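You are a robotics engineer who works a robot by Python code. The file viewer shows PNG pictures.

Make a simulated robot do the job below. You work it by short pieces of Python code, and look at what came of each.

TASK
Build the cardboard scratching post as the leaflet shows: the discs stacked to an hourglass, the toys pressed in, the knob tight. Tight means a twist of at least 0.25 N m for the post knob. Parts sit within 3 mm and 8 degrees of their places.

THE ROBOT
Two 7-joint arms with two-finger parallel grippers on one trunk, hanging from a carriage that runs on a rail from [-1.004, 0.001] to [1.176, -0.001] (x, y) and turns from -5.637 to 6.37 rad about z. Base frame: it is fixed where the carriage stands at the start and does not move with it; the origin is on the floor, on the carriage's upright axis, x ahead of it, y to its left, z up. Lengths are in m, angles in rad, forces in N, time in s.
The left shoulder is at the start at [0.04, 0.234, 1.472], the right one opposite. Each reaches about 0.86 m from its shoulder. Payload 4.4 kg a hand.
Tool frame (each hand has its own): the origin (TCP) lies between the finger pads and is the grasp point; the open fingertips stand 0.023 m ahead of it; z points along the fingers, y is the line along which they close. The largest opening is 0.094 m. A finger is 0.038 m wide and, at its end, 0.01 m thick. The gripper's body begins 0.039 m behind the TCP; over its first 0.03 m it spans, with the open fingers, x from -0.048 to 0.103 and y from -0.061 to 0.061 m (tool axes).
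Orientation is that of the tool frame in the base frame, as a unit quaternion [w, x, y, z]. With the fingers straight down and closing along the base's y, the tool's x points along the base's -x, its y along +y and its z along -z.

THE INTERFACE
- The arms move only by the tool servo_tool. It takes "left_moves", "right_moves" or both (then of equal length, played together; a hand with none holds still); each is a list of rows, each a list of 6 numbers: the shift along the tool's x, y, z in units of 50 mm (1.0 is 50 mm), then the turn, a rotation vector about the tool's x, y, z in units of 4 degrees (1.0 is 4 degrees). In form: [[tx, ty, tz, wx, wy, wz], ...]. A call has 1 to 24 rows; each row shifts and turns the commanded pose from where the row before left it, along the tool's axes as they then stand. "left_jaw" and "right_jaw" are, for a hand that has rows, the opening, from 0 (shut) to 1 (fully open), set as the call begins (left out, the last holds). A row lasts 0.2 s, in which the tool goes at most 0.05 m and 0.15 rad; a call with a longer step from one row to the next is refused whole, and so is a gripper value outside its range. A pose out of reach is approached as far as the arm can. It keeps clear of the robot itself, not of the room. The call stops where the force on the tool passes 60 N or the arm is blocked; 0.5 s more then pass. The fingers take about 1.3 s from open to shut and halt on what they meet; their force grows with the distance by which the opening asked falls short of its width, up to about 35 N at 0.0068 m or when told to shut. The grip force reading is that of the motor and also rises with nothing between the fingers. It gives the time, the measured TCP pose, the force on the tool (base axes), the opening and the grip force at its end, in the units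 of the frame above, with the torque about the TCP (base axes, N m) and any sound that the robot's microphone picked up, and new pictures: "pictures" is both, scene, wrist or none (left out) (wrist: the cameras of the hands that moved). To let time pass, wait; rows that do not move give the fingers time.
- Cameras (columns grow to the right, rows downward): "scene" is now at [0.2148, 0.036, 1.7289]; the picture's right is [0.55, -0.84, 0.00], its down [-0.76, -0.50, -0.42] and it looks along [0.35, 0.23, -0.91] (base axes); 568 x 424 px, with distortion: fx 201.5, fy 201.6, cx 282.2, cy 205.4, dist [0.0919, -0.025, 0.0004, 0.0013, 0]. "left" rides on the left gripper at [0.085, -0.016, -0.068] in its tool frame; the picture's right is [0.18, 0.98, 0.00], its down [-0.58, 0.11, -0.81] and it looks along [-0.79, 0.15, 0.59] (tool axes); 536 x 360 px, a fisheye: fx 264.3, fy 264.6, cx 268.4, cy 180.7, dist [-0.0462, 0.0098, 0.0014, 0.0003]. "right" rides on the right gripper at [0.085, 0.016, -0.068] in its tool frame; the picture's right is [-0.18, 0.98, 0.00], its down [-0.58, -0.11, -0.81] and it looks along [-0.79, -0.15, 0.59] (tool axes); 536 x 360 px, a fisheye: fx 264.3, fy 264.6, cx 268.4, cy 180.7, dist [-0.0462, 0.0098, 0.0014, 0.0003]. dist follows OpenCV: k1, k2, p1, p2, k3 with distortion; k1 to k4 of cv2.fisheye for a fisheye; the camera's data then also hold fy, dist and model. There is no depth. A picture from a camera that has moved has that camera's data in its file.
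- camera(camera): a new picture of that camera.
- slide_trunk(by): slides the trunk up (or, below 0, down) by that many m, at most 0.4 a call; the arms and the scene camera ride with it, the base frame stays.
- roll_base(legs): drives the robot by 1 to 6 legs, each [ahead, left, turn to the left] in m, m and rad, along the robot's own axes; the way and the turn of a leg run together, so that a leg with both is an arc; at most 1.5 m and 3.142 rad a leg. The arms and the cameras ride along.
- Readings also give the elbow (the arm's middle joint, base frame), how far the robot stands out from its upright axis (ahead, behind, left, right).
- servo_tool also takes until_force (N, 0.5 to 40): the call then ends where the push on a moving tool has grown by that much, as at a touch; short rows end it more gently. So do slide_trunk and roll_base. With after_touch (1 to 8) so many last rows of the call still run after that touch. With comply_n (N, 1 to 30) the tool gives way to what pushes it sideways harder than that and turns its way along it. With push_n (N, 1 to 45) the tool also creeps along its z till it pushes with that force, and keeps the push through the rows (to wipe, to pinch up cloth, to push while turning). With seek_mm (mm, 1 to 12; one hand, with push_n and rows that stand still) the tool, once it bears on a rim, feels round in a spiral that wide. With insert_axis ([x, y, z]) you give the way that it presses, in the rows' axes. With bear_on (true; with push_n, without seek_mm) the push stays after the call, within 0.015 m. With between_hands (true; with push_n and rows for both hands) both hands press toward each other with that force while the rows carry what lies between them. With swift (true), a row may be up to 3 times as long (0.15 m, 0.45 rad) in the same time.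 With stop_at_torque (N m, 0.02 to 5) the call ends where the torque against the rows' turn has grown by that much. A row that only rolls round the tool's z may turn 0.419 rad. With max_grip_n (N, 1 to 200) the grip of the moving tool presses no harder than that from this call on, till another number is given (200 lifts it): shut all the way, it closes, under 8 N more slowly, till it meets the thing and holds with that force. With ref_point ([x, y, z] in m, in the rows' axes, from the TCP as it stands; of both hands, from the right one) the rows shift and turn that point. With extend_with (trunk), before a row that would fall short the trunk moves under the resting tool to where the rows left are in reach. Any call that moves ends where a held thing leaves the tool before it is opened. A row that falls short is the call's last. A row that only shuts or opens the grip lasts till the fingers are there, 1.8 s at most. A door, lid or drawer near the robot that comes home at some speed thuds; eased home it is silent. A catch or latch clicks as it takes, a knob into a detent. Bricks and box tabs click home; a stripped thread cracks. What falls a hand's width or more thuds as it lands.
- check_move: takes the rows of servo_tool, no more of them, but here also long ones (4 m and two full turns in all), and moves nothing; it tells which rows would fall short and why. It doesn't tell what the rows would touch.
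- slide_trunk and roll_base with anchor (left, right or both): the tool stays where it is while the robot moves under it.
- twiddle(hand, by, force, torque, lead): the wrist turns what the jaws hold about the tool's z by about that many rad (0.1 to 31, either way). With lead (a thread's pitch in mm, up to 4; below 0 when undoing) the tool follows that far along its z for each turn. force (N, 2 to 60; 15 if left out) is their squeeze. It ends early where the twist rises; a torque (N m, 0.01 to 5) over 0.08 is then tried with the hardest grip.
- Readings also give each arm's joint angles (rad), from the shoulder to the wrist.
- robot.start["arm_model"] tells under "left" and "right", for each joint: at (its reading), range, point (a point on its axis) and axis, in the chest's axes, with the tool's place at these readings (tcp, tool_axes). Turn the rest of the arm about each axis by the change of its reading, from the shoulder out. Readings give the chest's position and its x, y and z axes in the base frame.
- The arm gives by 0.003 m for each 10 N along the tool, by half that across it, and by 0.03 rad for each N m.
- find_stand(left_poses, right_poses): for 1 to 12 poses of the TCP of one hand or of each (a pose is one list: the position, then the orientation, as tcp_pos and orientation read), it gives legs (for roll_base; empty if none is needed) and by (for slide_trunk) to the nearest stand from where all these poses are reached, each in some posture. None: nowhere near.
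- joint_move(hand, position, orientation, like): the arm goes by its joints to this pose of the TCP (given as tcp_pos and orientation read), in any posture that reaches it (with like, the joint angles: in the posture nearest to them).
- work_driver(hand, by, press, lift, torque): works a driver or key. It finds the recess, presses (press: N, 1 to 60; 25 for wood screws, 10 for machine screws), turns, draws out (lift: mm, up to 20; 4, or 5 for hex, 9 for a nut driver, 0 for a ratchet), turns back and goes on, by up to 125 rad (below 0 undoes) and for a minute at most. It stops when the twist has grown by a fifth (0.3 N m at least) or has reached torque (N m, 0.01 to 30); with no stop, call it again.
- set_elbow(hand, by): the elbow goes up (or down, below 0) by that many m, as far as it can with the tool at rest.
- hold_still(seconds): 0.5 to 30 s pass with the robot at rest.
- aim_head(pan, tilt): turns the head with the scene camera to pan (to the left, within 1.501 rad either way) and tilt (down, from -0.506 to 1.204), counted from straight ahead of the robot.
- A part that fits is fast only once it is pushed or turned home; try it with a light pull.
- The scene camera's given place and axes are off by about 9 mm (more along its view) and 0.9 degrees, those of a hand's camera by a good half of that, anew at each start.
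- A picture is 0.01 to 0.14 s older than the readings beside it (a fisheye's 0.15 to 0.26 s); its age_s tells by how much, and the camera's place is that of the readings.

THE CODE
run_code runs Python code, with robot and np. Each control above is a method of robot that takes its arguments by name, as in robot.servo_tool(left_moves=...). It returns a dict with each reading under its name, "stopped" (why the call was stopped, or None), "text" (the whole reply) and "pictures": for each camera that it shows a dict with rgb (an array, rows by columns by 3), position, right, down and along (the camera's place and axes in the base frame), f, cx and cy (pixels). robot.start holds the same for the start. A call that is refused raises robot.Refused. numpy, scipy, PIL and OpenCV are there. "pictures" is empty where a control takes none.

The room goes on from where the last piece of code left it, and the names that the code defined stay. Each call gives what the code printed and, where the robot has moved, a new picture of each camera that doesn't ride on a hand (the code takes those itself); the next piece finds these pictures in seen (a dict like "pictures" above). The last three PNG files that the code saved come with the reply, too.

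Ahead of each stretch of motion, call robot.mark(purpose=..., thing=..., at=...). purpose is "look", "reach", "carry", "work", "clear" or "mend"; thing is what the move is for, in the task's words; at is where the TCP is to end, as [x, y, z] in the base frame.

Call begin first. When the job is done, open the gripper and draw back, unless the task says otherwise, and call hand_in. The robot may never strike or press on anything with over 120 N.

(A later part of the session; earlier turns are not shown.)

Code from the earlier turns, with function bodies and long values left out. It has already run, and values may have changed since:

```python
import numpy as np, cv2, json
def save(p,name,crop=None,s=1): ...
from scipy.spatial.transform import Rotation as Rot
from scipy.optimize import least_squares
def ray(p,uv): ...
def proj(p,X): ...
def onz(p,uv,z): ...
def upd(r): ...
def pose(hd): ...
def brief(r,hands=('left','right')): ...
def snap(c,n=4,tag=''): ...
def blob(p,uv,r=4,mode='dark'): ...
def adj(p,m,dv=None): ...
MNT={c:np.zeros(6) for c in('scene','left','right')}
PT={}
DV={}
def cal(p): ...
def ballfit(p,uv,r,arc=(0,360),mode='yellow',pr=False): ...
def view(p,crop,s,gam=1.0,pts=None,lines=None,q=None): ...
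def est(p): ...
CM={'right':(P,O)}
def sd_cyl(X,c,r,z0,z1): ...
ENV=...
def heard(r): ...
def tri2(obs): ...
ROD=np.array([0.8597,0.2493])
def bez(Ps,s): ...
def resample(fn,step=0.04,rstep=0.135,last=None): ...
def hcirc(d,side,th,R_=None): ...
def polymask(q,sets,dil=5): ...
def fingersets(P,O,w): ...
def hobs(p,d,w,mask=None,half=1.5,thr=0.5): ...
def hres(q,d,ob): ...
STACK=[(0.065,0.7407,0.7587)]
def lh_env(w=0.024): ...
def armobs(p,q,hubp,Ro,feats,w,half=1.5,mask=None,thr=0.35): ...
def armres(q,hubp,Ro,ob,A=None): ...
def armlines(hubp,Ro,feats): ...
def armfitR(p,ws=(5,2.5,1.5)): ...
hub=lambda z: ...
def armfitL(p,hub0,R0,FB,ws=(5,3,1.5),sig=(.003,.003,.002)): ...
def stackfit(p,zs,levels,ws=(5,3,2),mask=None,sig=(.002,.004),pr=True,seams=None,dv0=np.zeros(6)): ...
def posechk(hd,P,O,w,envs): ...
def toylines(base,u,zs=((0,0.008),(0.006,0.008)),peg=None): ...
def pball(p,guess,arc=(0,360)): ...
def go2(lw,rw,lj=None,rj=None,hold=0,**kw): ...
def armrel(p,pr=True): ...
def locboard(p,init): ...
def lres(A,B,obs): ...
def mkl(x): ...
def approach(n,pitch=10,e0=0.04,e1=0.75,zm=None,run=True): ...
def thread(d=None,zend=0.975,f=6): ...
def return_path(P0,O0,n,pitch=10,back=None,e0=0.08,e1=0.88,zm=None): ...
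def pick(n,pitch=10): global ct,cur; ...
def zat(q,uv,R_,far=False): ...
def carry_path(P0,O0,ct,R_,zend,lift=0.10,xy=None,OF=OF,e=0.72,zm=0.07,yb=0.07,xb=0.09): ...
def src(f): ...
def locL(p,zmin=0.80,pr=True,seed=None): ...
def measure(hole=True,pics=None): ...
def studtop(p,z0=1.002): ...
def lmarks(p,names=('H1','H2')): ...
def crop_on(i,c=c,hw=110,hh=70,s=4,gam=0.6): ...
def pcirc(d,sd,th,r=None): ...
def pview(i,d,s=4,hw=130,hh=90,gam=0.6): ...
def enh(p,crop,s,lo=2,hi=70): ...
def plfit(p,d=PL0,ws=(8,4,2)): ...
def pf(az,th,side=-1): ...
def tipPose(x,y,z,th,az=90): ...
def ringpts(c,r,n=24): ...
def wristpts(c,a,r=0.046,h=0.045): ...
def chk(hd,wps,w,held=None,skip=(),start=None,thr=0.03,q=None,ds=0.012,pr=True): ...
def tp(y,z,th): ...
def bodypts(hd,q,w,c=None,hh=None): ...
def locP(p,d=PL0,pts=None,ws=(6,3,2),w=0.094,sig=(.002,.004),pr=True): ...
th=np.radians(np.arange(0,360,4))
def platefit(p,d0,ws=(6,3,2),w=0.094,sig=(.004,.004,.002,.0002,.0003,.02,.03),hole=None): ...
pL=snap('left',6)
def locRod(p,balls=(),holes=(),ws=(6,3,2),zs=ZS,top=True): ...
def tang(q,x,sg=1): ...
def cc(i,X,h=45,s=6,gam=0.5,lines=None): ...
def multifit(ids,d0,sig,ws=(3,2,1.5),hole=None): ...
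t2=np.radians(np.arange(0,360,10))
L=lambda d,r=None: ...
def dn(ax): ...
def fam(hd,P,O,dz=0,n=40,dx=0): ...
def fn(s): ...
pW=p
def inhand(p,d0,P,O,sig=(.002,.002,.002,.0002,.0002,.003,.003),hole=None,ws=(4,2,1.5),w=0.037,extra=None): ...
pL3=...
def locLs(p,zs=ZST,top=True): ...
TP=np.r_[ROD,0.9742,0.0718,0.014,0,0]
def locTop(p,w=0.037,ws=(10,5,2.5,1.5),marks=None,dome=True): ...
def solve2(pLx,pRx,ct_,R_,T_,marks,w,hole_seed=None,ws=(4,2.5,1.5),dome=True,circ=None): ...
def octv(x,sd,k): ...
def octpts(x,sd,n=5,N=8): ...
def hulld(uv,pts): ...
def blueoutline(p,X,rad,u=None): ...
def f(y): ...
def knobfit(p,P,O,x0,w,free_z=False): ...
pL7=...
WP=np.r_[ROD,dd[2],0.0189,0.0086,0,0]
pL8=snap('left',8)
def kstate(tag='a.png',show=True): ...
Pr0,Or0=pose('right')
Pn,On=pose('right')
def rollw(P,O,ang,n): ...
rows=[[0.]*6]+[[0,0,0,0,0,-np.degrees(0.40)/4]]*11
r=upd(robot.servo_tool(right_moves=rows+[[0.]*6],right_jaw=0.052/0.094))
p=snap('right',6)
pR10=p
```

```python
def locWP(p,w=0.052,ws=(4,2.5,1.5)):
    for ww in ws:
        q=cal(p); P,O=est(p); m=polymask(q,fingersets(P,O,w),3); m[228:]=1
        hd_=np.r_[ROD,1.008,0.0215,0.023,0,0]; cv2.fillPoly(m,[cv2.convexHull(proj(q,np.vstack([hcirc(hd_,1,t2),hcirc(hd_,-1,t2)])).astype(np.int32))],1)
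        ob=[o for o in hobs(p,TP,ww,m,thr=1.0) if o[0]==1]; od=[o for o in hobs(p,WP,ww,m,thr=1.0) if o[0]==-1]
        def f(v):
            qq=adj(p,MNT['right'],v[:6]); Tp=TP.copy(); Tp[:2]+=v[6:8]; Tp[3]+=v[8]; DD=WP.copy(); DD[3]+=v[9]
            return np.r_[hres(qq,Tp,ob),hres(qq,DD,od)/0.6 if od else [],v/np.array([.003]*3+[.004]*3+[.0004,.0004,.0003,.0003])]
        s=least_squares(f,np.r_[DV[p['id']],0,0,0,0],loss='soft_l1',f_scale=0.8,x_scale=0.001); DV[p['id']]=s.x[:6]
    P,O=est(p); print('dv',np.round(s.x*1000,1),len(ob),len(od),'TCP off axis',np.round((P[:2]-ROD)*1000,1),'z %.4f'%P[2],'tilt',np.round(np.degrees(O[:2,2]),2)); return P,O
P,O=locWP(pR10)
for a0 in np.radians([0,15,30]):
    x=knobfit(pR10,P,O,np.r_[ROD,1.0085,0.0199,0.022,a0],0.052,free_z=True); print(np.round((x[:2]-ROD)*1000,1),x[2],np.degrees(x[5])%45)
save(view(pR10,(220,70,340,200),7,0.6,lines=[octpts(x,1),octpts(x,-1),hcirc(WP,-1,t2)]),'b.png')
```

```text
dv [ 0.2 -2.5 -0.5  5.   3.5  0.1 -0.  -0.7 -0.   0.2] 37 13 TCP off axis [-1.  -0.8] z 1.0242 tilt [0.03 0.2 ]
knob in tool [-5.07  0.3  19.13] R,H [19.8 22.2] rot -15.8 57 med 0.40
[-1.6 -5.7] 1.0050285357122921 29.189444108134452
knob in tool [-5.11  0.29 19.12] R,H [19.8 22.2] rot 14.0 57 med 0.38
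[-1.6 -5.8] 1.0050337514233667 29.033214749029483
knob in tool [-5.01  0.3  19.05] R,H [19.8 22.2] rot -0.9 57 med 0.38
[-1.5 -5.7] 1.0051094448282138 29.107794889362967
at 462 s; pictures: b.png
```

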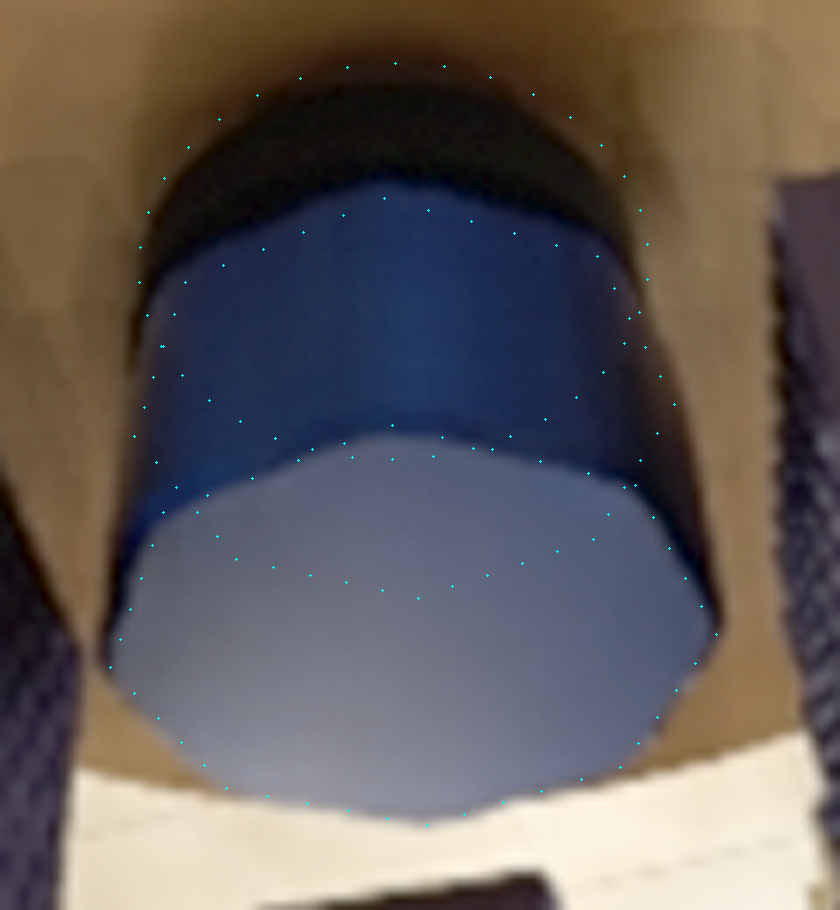

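```python
robot.mark(purpose='work',thing='post knob',at=list(map(float,pose('right')[0]-[0,0,0.004])))
r=upd(robot.twiddle(hand='right',by=6.3,force=15,torque=0.35,lead=1.25)); brief(r,('right',)); print(heard(r))
known=('clock','left_','right_','trunk','robot x','stands','chest','head')
def extra(r): print([l for l in r['text'].split('\n') if not l.startswith(known)])
extra(r); kstate();
```

```text
t 484.8 stopped None
right [0.8617, 0.25, 1.025] [-0.003, -0.633, 0.774, -0.001] F [0.6, 0.5, 0.9] M [-0.02, 0.04, -0.01] w 0.0603 0.0 q [0.38, 0.073, -1.407, 1.597, 0.391, -1.588, 1.59] elb [1.1827, 0.1789, 1.205]
[]
['fingers rolled: 6.301', 'strokes: 3']
at 485 s; pictures: scene, a.png
```

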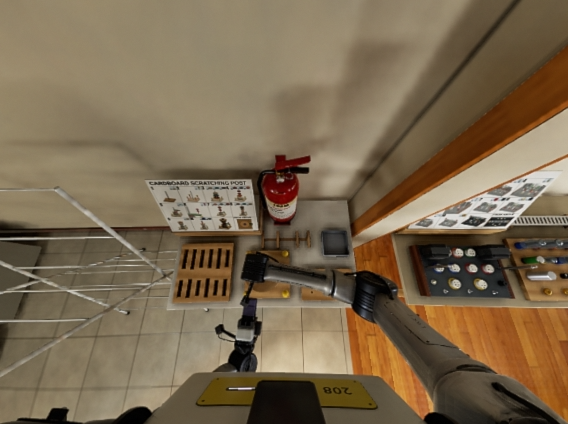

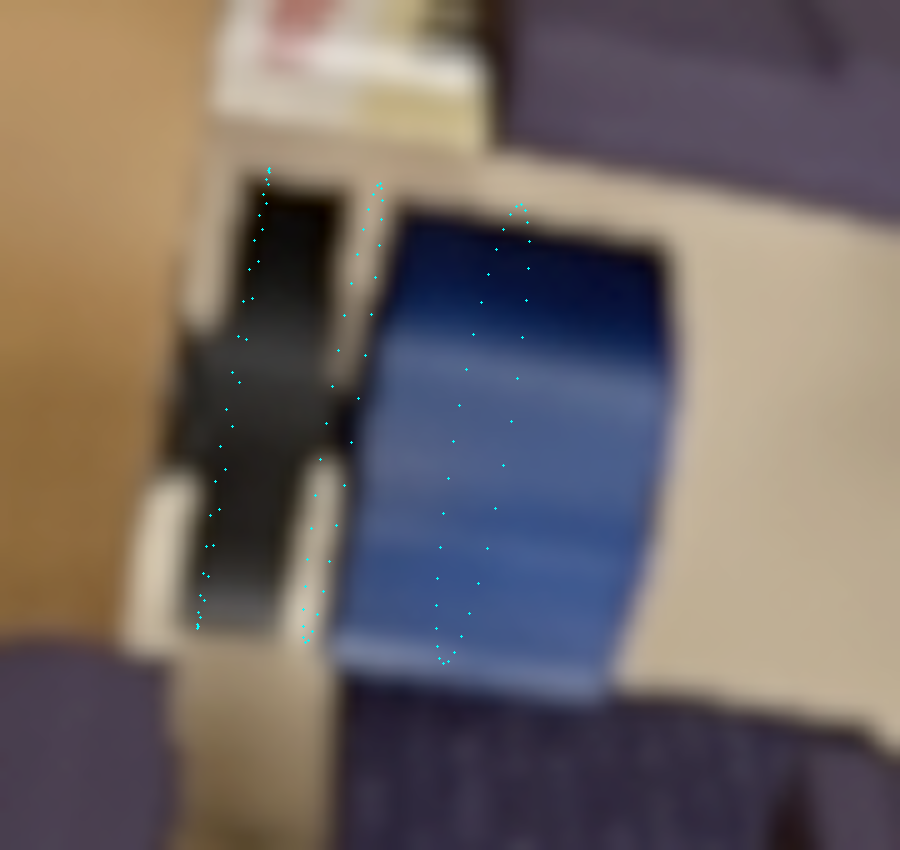

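```python
extra(r); print([l for l in r['text'].split('\n') if 'allow' in l])
robot.mark(purpose='work',thing='post knob',at=list(map(float,pose('right')[0]-[0,0,0.003])))
rows=[[0,0,0,0,0,-np.degrees(3.16/8)/4]]*8
r=upd(robot.servo_tool(right_moves=rows,right_jaw=0.050/0.094)); brief(r,('right',)); extra(r)
if not r['stopped']:
    r=upd(robot.twiddle(hand='right',by=31,force=15,torque=0.35,lead=1.25)); brief(r,('right',)); print(heard(r)); extra(r)
kstate();
```

```text
['fingers rolled: 6.301', 'strokes: 3']
[]
t 487.0 stopped None
right [0.8622, 0.2511, 1.024] [0.001, 0.769, 0.639, -0.002] F [0.5, 0.1, 0.1] M [-0.04, 0.03, 0.0] w 0.0504 0.0 q [0.995, -0.058, -2.149, 1.6, 0.918, -1.138, -0.991] elb [1.1395, 0.3406, 1.3395]
["right joints allow a turn about the tool's z of: [5.061, -2.269]"]
t 561.7 stopped the twist at the wrist rose to the torque asked for
right [0.8616, 0.2495, 1.0206] [-0.001, -0.646, 0.764, 0.0] F [0.1, 0.6, 0.5] M [-0.02, 0.0, 0.0] w 0.0597 0.1 q [0.26, 0.044, -1.269, 1.59, 0.264, -1.623, 1.426] elb [1.17, 0.1423, 1.1952]
[]
['fingers rolled: 16.424', 'strokes: 8', 'stopped: the twist at the wrist rose to the torque asked for']
at 562 s; pictures: scene, a.png
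```

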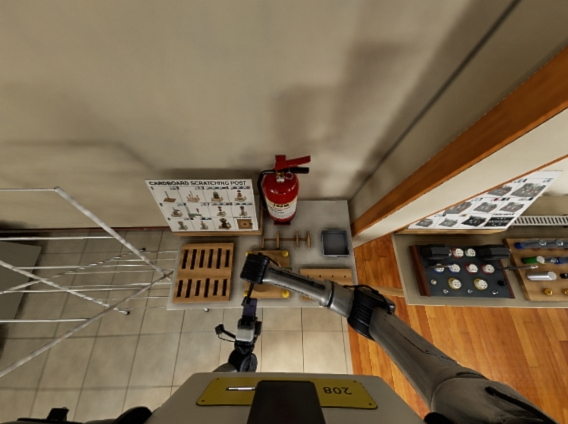

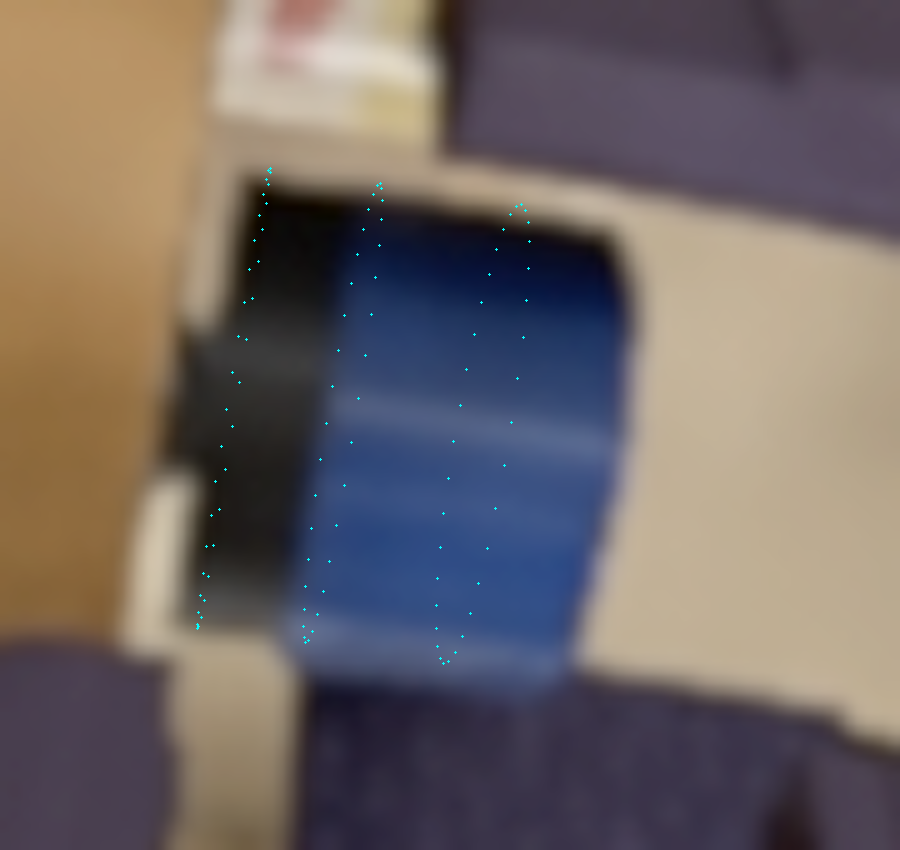

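```python
pF=snap('left',8); DV[pF['id']]=DV[pL8['id']].copy()
q=cal(pF); pts={}
for k in ('H1','H2'): pts[k]=blob(pF,blob(pF,proj(q,PT[k]),5),3)
pts['TFR']=ballfit(pF,proj(q,PT['TFR']),13)[0]
print({k:np.round(v,2) for k,v in pts.items()})
for old in (pL3,pL7):
    print({k:np.round(blob(old,blob(old,pts[k],5),3),2) for k in('H1','H2')},np.round(ballfit(old,pts['TFR'],13)[0],2))
for pp in (pL,pL3,pL7,pF):
    print('pink',np.round(ballfit(pp,np.array([154.,145.]),11,mode='pink')[0],2))
save(view(pF,(0,0,400,240),2.7,0.7),'a.png')
a_=pF['rgb'][:240,:400].astype(int); b_=pL7['rgb'][:240,:400].astype(int)
save(cv2.resize(np.clip(128+2*(a_-b_),0,255).astype(np.uint8),None,fx=2.7,fy=2.7),'b.png')
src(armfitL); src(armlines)
```

```text
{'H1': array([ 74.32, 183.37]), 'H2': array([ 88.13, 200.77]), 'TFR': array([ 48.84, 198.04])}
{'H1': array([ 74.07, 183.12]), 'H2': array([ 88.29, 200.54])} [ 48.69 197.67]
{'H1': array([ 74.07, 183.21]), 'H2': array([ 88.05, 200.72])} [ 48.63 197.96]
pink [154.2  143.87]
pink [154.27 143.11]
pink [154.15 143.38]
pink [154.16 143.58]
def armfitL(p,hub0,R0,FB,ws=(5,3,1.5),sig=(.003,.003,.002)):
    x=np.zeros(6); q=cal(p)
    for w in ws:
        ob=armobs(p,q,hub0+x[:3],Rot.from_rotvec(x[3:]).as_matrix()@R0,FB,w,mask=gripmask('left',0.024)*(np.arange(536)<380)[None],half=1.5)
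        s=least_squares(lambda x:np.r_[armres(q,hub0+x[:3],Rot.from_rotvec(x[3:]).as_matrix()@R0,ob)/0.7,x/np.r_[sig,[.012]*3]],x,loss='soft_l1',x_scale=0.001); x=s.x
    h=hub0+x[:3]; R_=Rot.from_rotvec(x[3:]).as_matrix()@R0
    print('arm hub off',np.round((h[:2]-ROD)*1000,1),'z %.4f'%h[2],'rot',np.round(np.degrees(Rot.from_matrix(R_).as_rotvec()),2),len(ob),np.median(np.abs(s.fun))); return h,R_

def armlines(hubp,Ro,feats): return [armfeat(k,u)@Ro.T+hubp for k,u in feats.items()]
at 562 s; pictures: a.png, b.png
```

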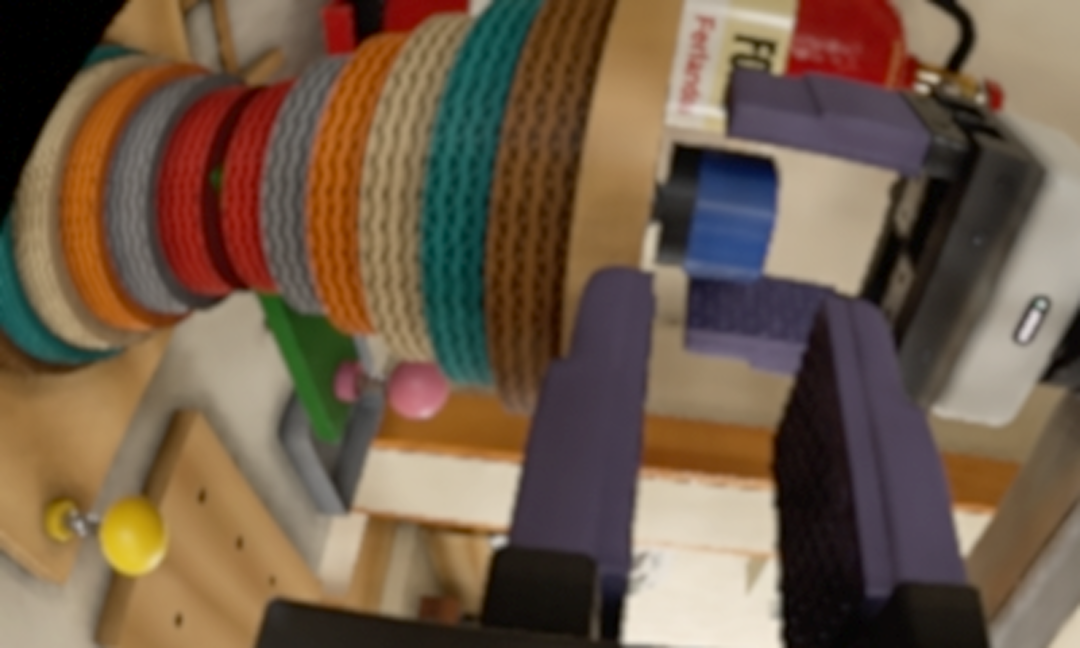

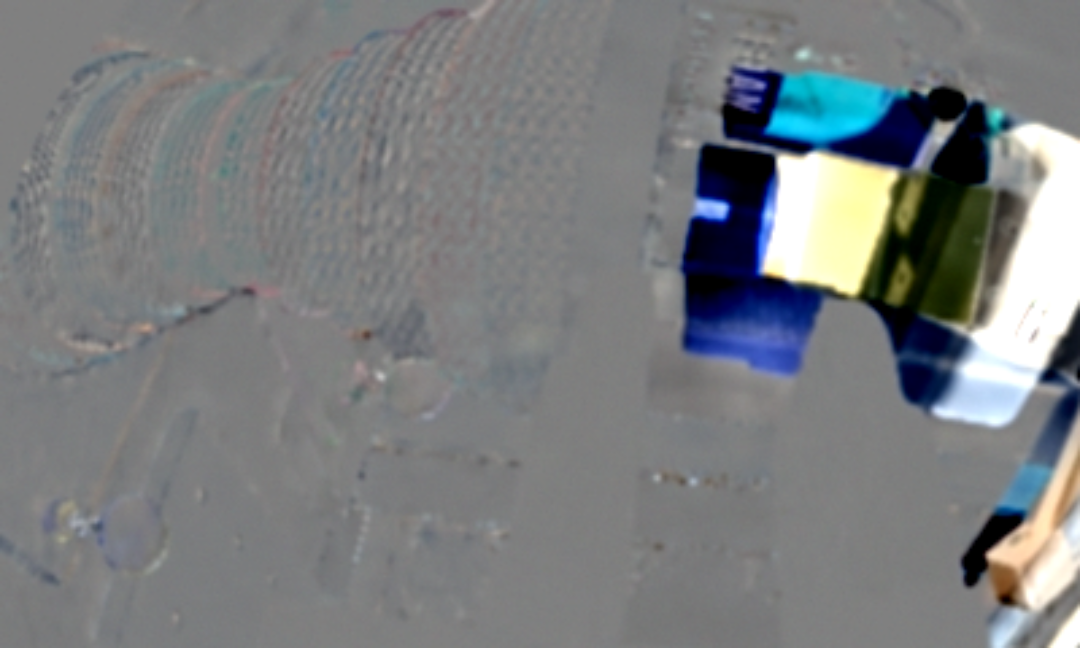

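```python
qL=cal(pL7); uL=ballfit(pL7,np.array([154.,145.]),11,mode='pink')[0]
qW=cal(pW); uW=ballfit(pW,np.array([68.,342.]),13,mode='pink')[0]
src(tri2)
def tri_(qs,us):
    A=np.zeros((3,3)); b_=np.zeros(3)
    for q,u in zip(qs,us):
        d=ray(q,u); d=d/np.linalg.norm(d); M=np.eye(3)-np.outer(d,d); A+=M; b_+=M@q['position']
    return np.linalg.solve(A,b_)
X=tri_([qL,qW],[uL,uW]); print('pink ball',X,'yaw',np.degrees(np.arctan2(X[1]-ROD[1],X[0]-ROD[0])),proj(qL,X)-uL,proj(qW,X)-uW)
for z in (0.892,0.894,0.896): print(onz(qL,uL,z))
rings=[hcirc(np.r_[ROD,z1,R_,0,0,0],0,np.radians(np.arange(150,315,5))) for R_,z0,z1 in STACK if R_>0.03]
arm=[[x,ROD[1]+sy*0.022,z] for x in np.arange(0.90,0.981,0.005) for sy in(-1,) for z in(0.8487,0.8587)]+[[0.98,ROD[1]+y,0.8587] for y in np.arange(-.022,.023,.004)]
save(view(pL7,(0,0,280,230),4,0.7,lines=rings+[arm]),'a.png')
save(view(pW,(0,150,160,360),4.5,0.7,lines=[arm,[[x,ROD[1]+0.022,0.8587] for x in np.arange(0.90,0.981,0.005)]]),'b.png')
```

```text
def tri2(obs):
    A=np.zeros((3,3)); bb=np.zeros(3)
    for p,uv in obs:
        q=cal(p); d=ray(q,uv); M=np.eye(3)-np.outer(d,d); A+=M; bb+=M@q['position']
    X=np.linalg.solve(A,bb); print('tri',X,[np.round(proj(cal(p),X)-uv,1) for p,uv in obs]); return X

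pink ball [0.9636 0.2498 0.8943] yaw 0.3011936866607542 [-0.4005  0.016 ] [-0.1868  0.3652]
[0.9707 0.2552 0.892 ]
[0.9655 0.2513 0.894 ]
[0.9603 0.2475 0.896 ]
at 562 s; pictures: a.png, b.png
```

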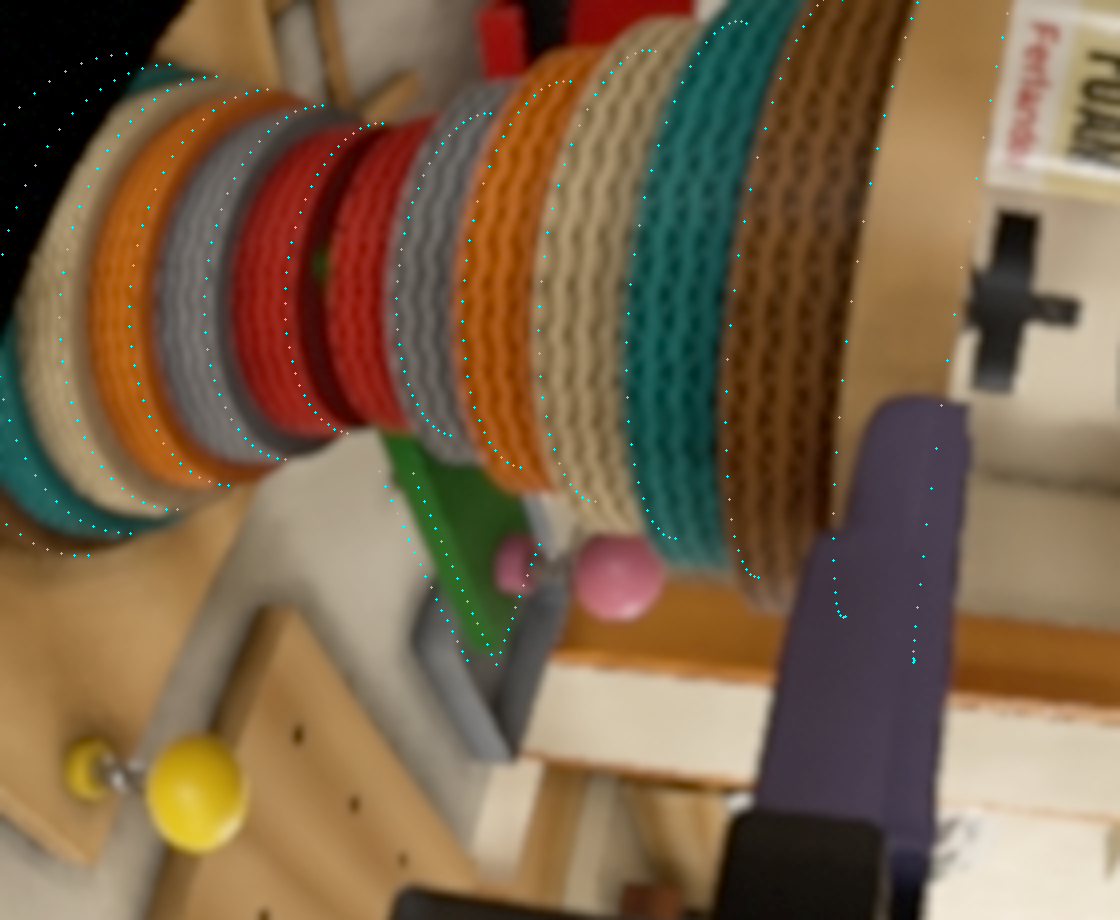

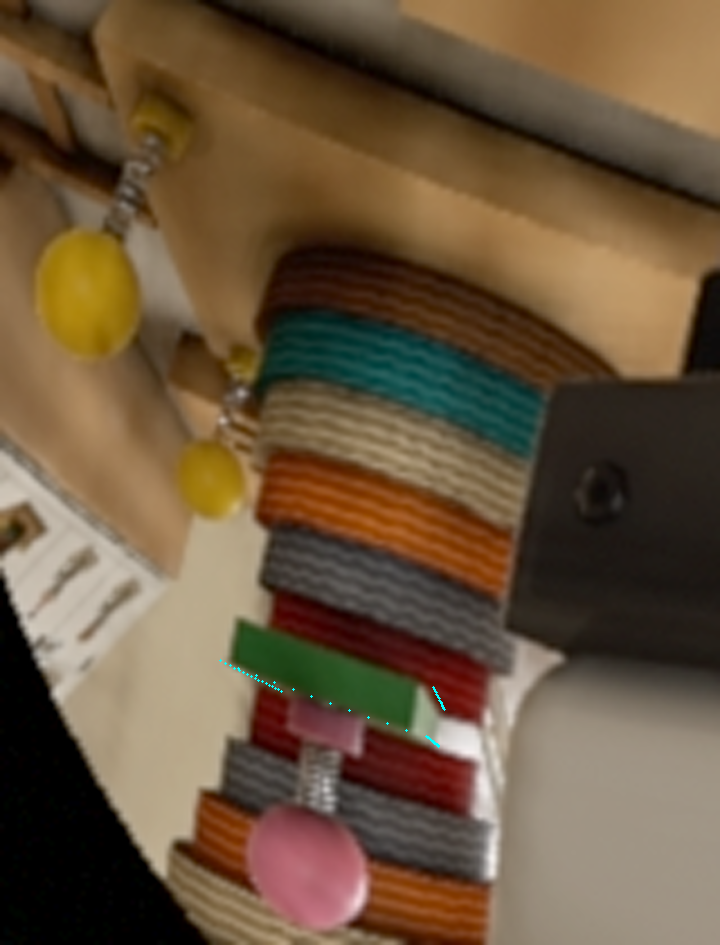

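```python
CM['right']=pose('right'); CM['left']=pose('left'); P0,O0=CM['right']; Pl,Ol=CM['left']
ENV['rod']=lambda X:sd_cyl(X,ROD,0.020,0.98,1.016)
P1=P0+[0,0,0.028]; PEnd=np.array([1.02,0.215,1.095])
wR=[(P1,O0)]+resample(lambda s:(bez([P1,P1+[0,0,0.04],PEnd],s),O0),0.04,0.14)
PlE=Pl-Ol[:,2]*0.06+[-0.04,0,0.0]; n=len(wR); wL=[(Pl+(PlE-Pl)*(i+1)/n,Ol) for i in range(n)]
lh_env(0.0244); chk('right',wR,0.06,thr=0.03); chk('left',wL,0.0244,skip=('rhand',))
t=go2(wL,wR,check=True); print(t[:200])
if t.startswith('every row'):
    robot.mark(purpose='clear',thing='post knob',at=list(map(float,PEnd)))
    r=go2(wL,wR,lj=0.06,hold=1); extra(r)
    pz=snap('scene',10); save(view(pz,(160,165,370,320),5,0.8),'a.png'); pl=snap('left',6); save(view(pl,(0,0,400,240),2.7,0.7),'b.png')
```

```text
6 wps; margin 0.19 (J6) minJ2 0.04 min|J6| 1.62 q [ 0.18  0.47 -1.18  2.17  0.35 -1.78  1.43] elb [1.33 0.11 1.22] {'rod': '0.0082 finger @0', 'stack': '0.0259 finger @0'}
6 wps; margin 0.57 (J1) minJ2 0.38 min|J6| 1.19 q [-0.58  0.46 -0.95  1.41 -2.21 -1.31  0.87] elb [ 0.57 -0.13  1.26] {'stack': '0.0268 finger @0'}
every row is in reach
t 563.6 stopped None
left [0.7792, 0.0758, 0.9983] [0.039, 0.034, 0.707, 0.706] F [0.2, 0.2, -0.7] M [-0.04, 0.01, 0.01] w 0.0603 0.0 q [-0.583, 0.463, -0.956, 1.412, -2.213, -1.311, 0.866] elb [0.563, -0.1306, 1.2589]
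right [1.0174, 0.2165, 1.0948] [-0.001, -0.646, 0.764, 0.0] F [-0.2, -0.2, 1.4] M [0.0, 0.02, -0.01] w 0.0597 0.0 q [0.176, 0.463, -1.175, 2.168, 0.349, -1.787, 1.428] elb [1.325, 0.1077, 1.2186]
[]
["left joints allow a turn about the tool's z of: [4.189, -2.269]", "right joints allow a turn about the tool's z of: [2.443, -5.585]"]
at 564 s; pictures: scene, a.png, b.png
```

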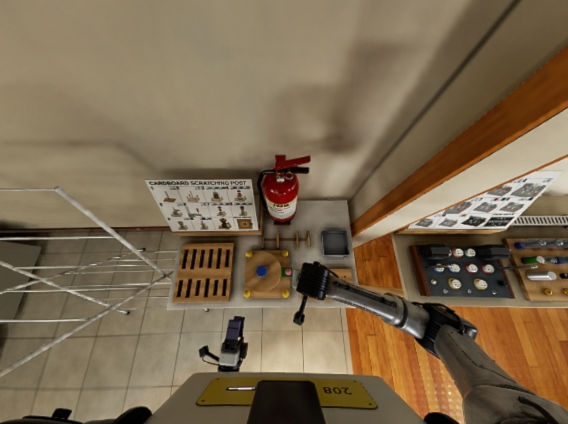

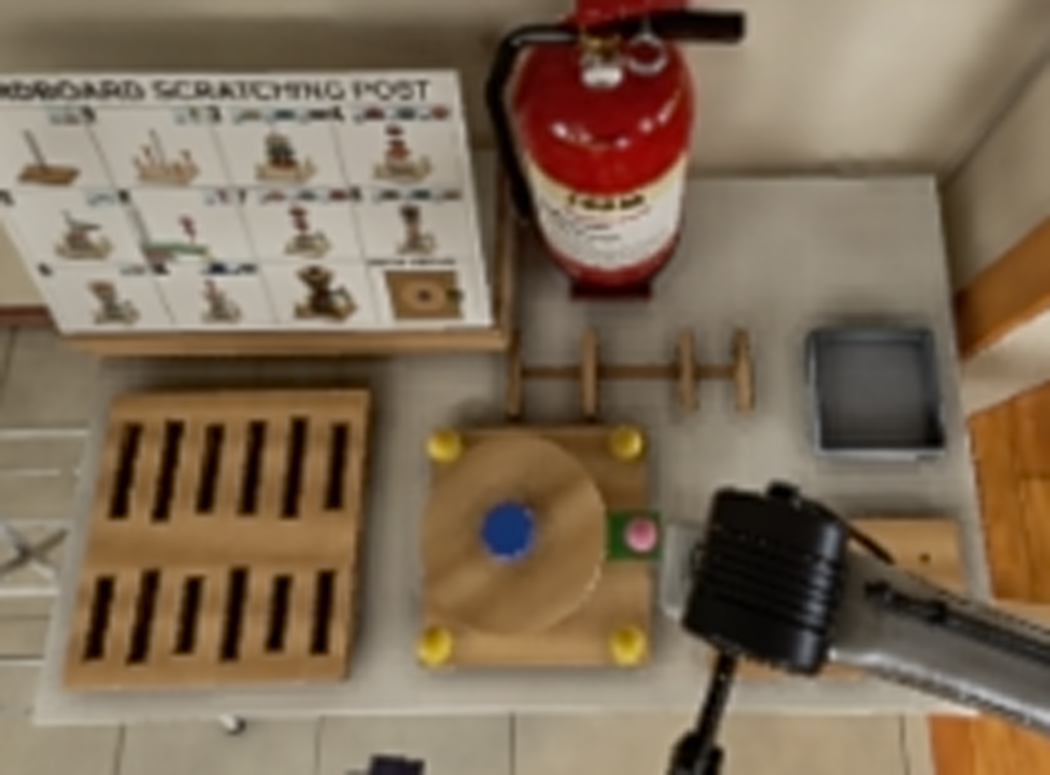

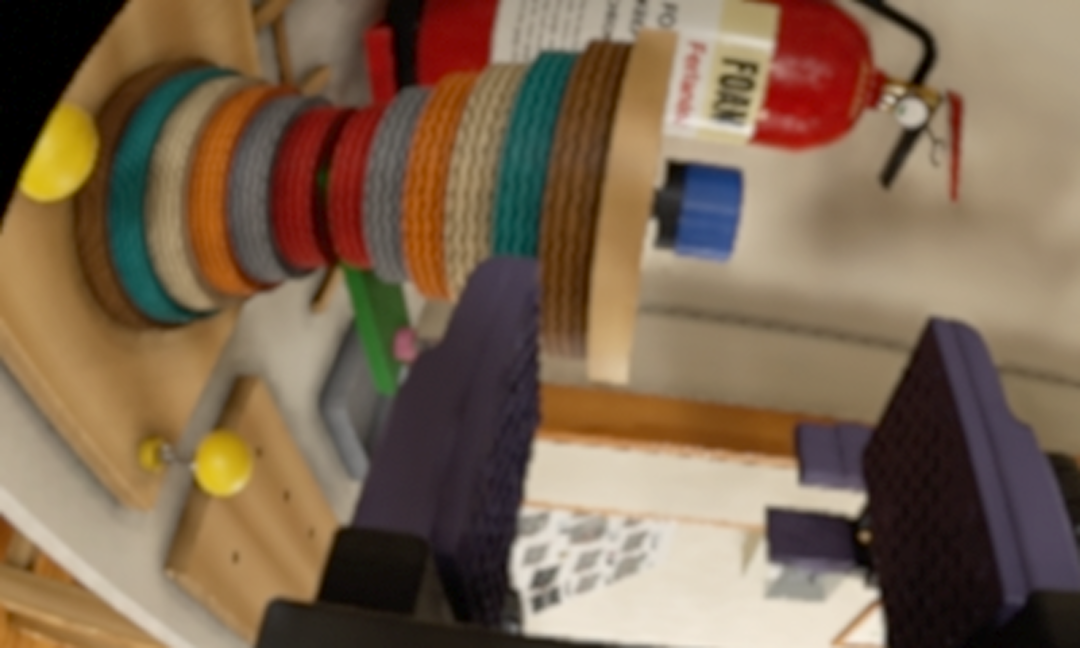

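Request:
hand_in()

```text
Handed in.
```

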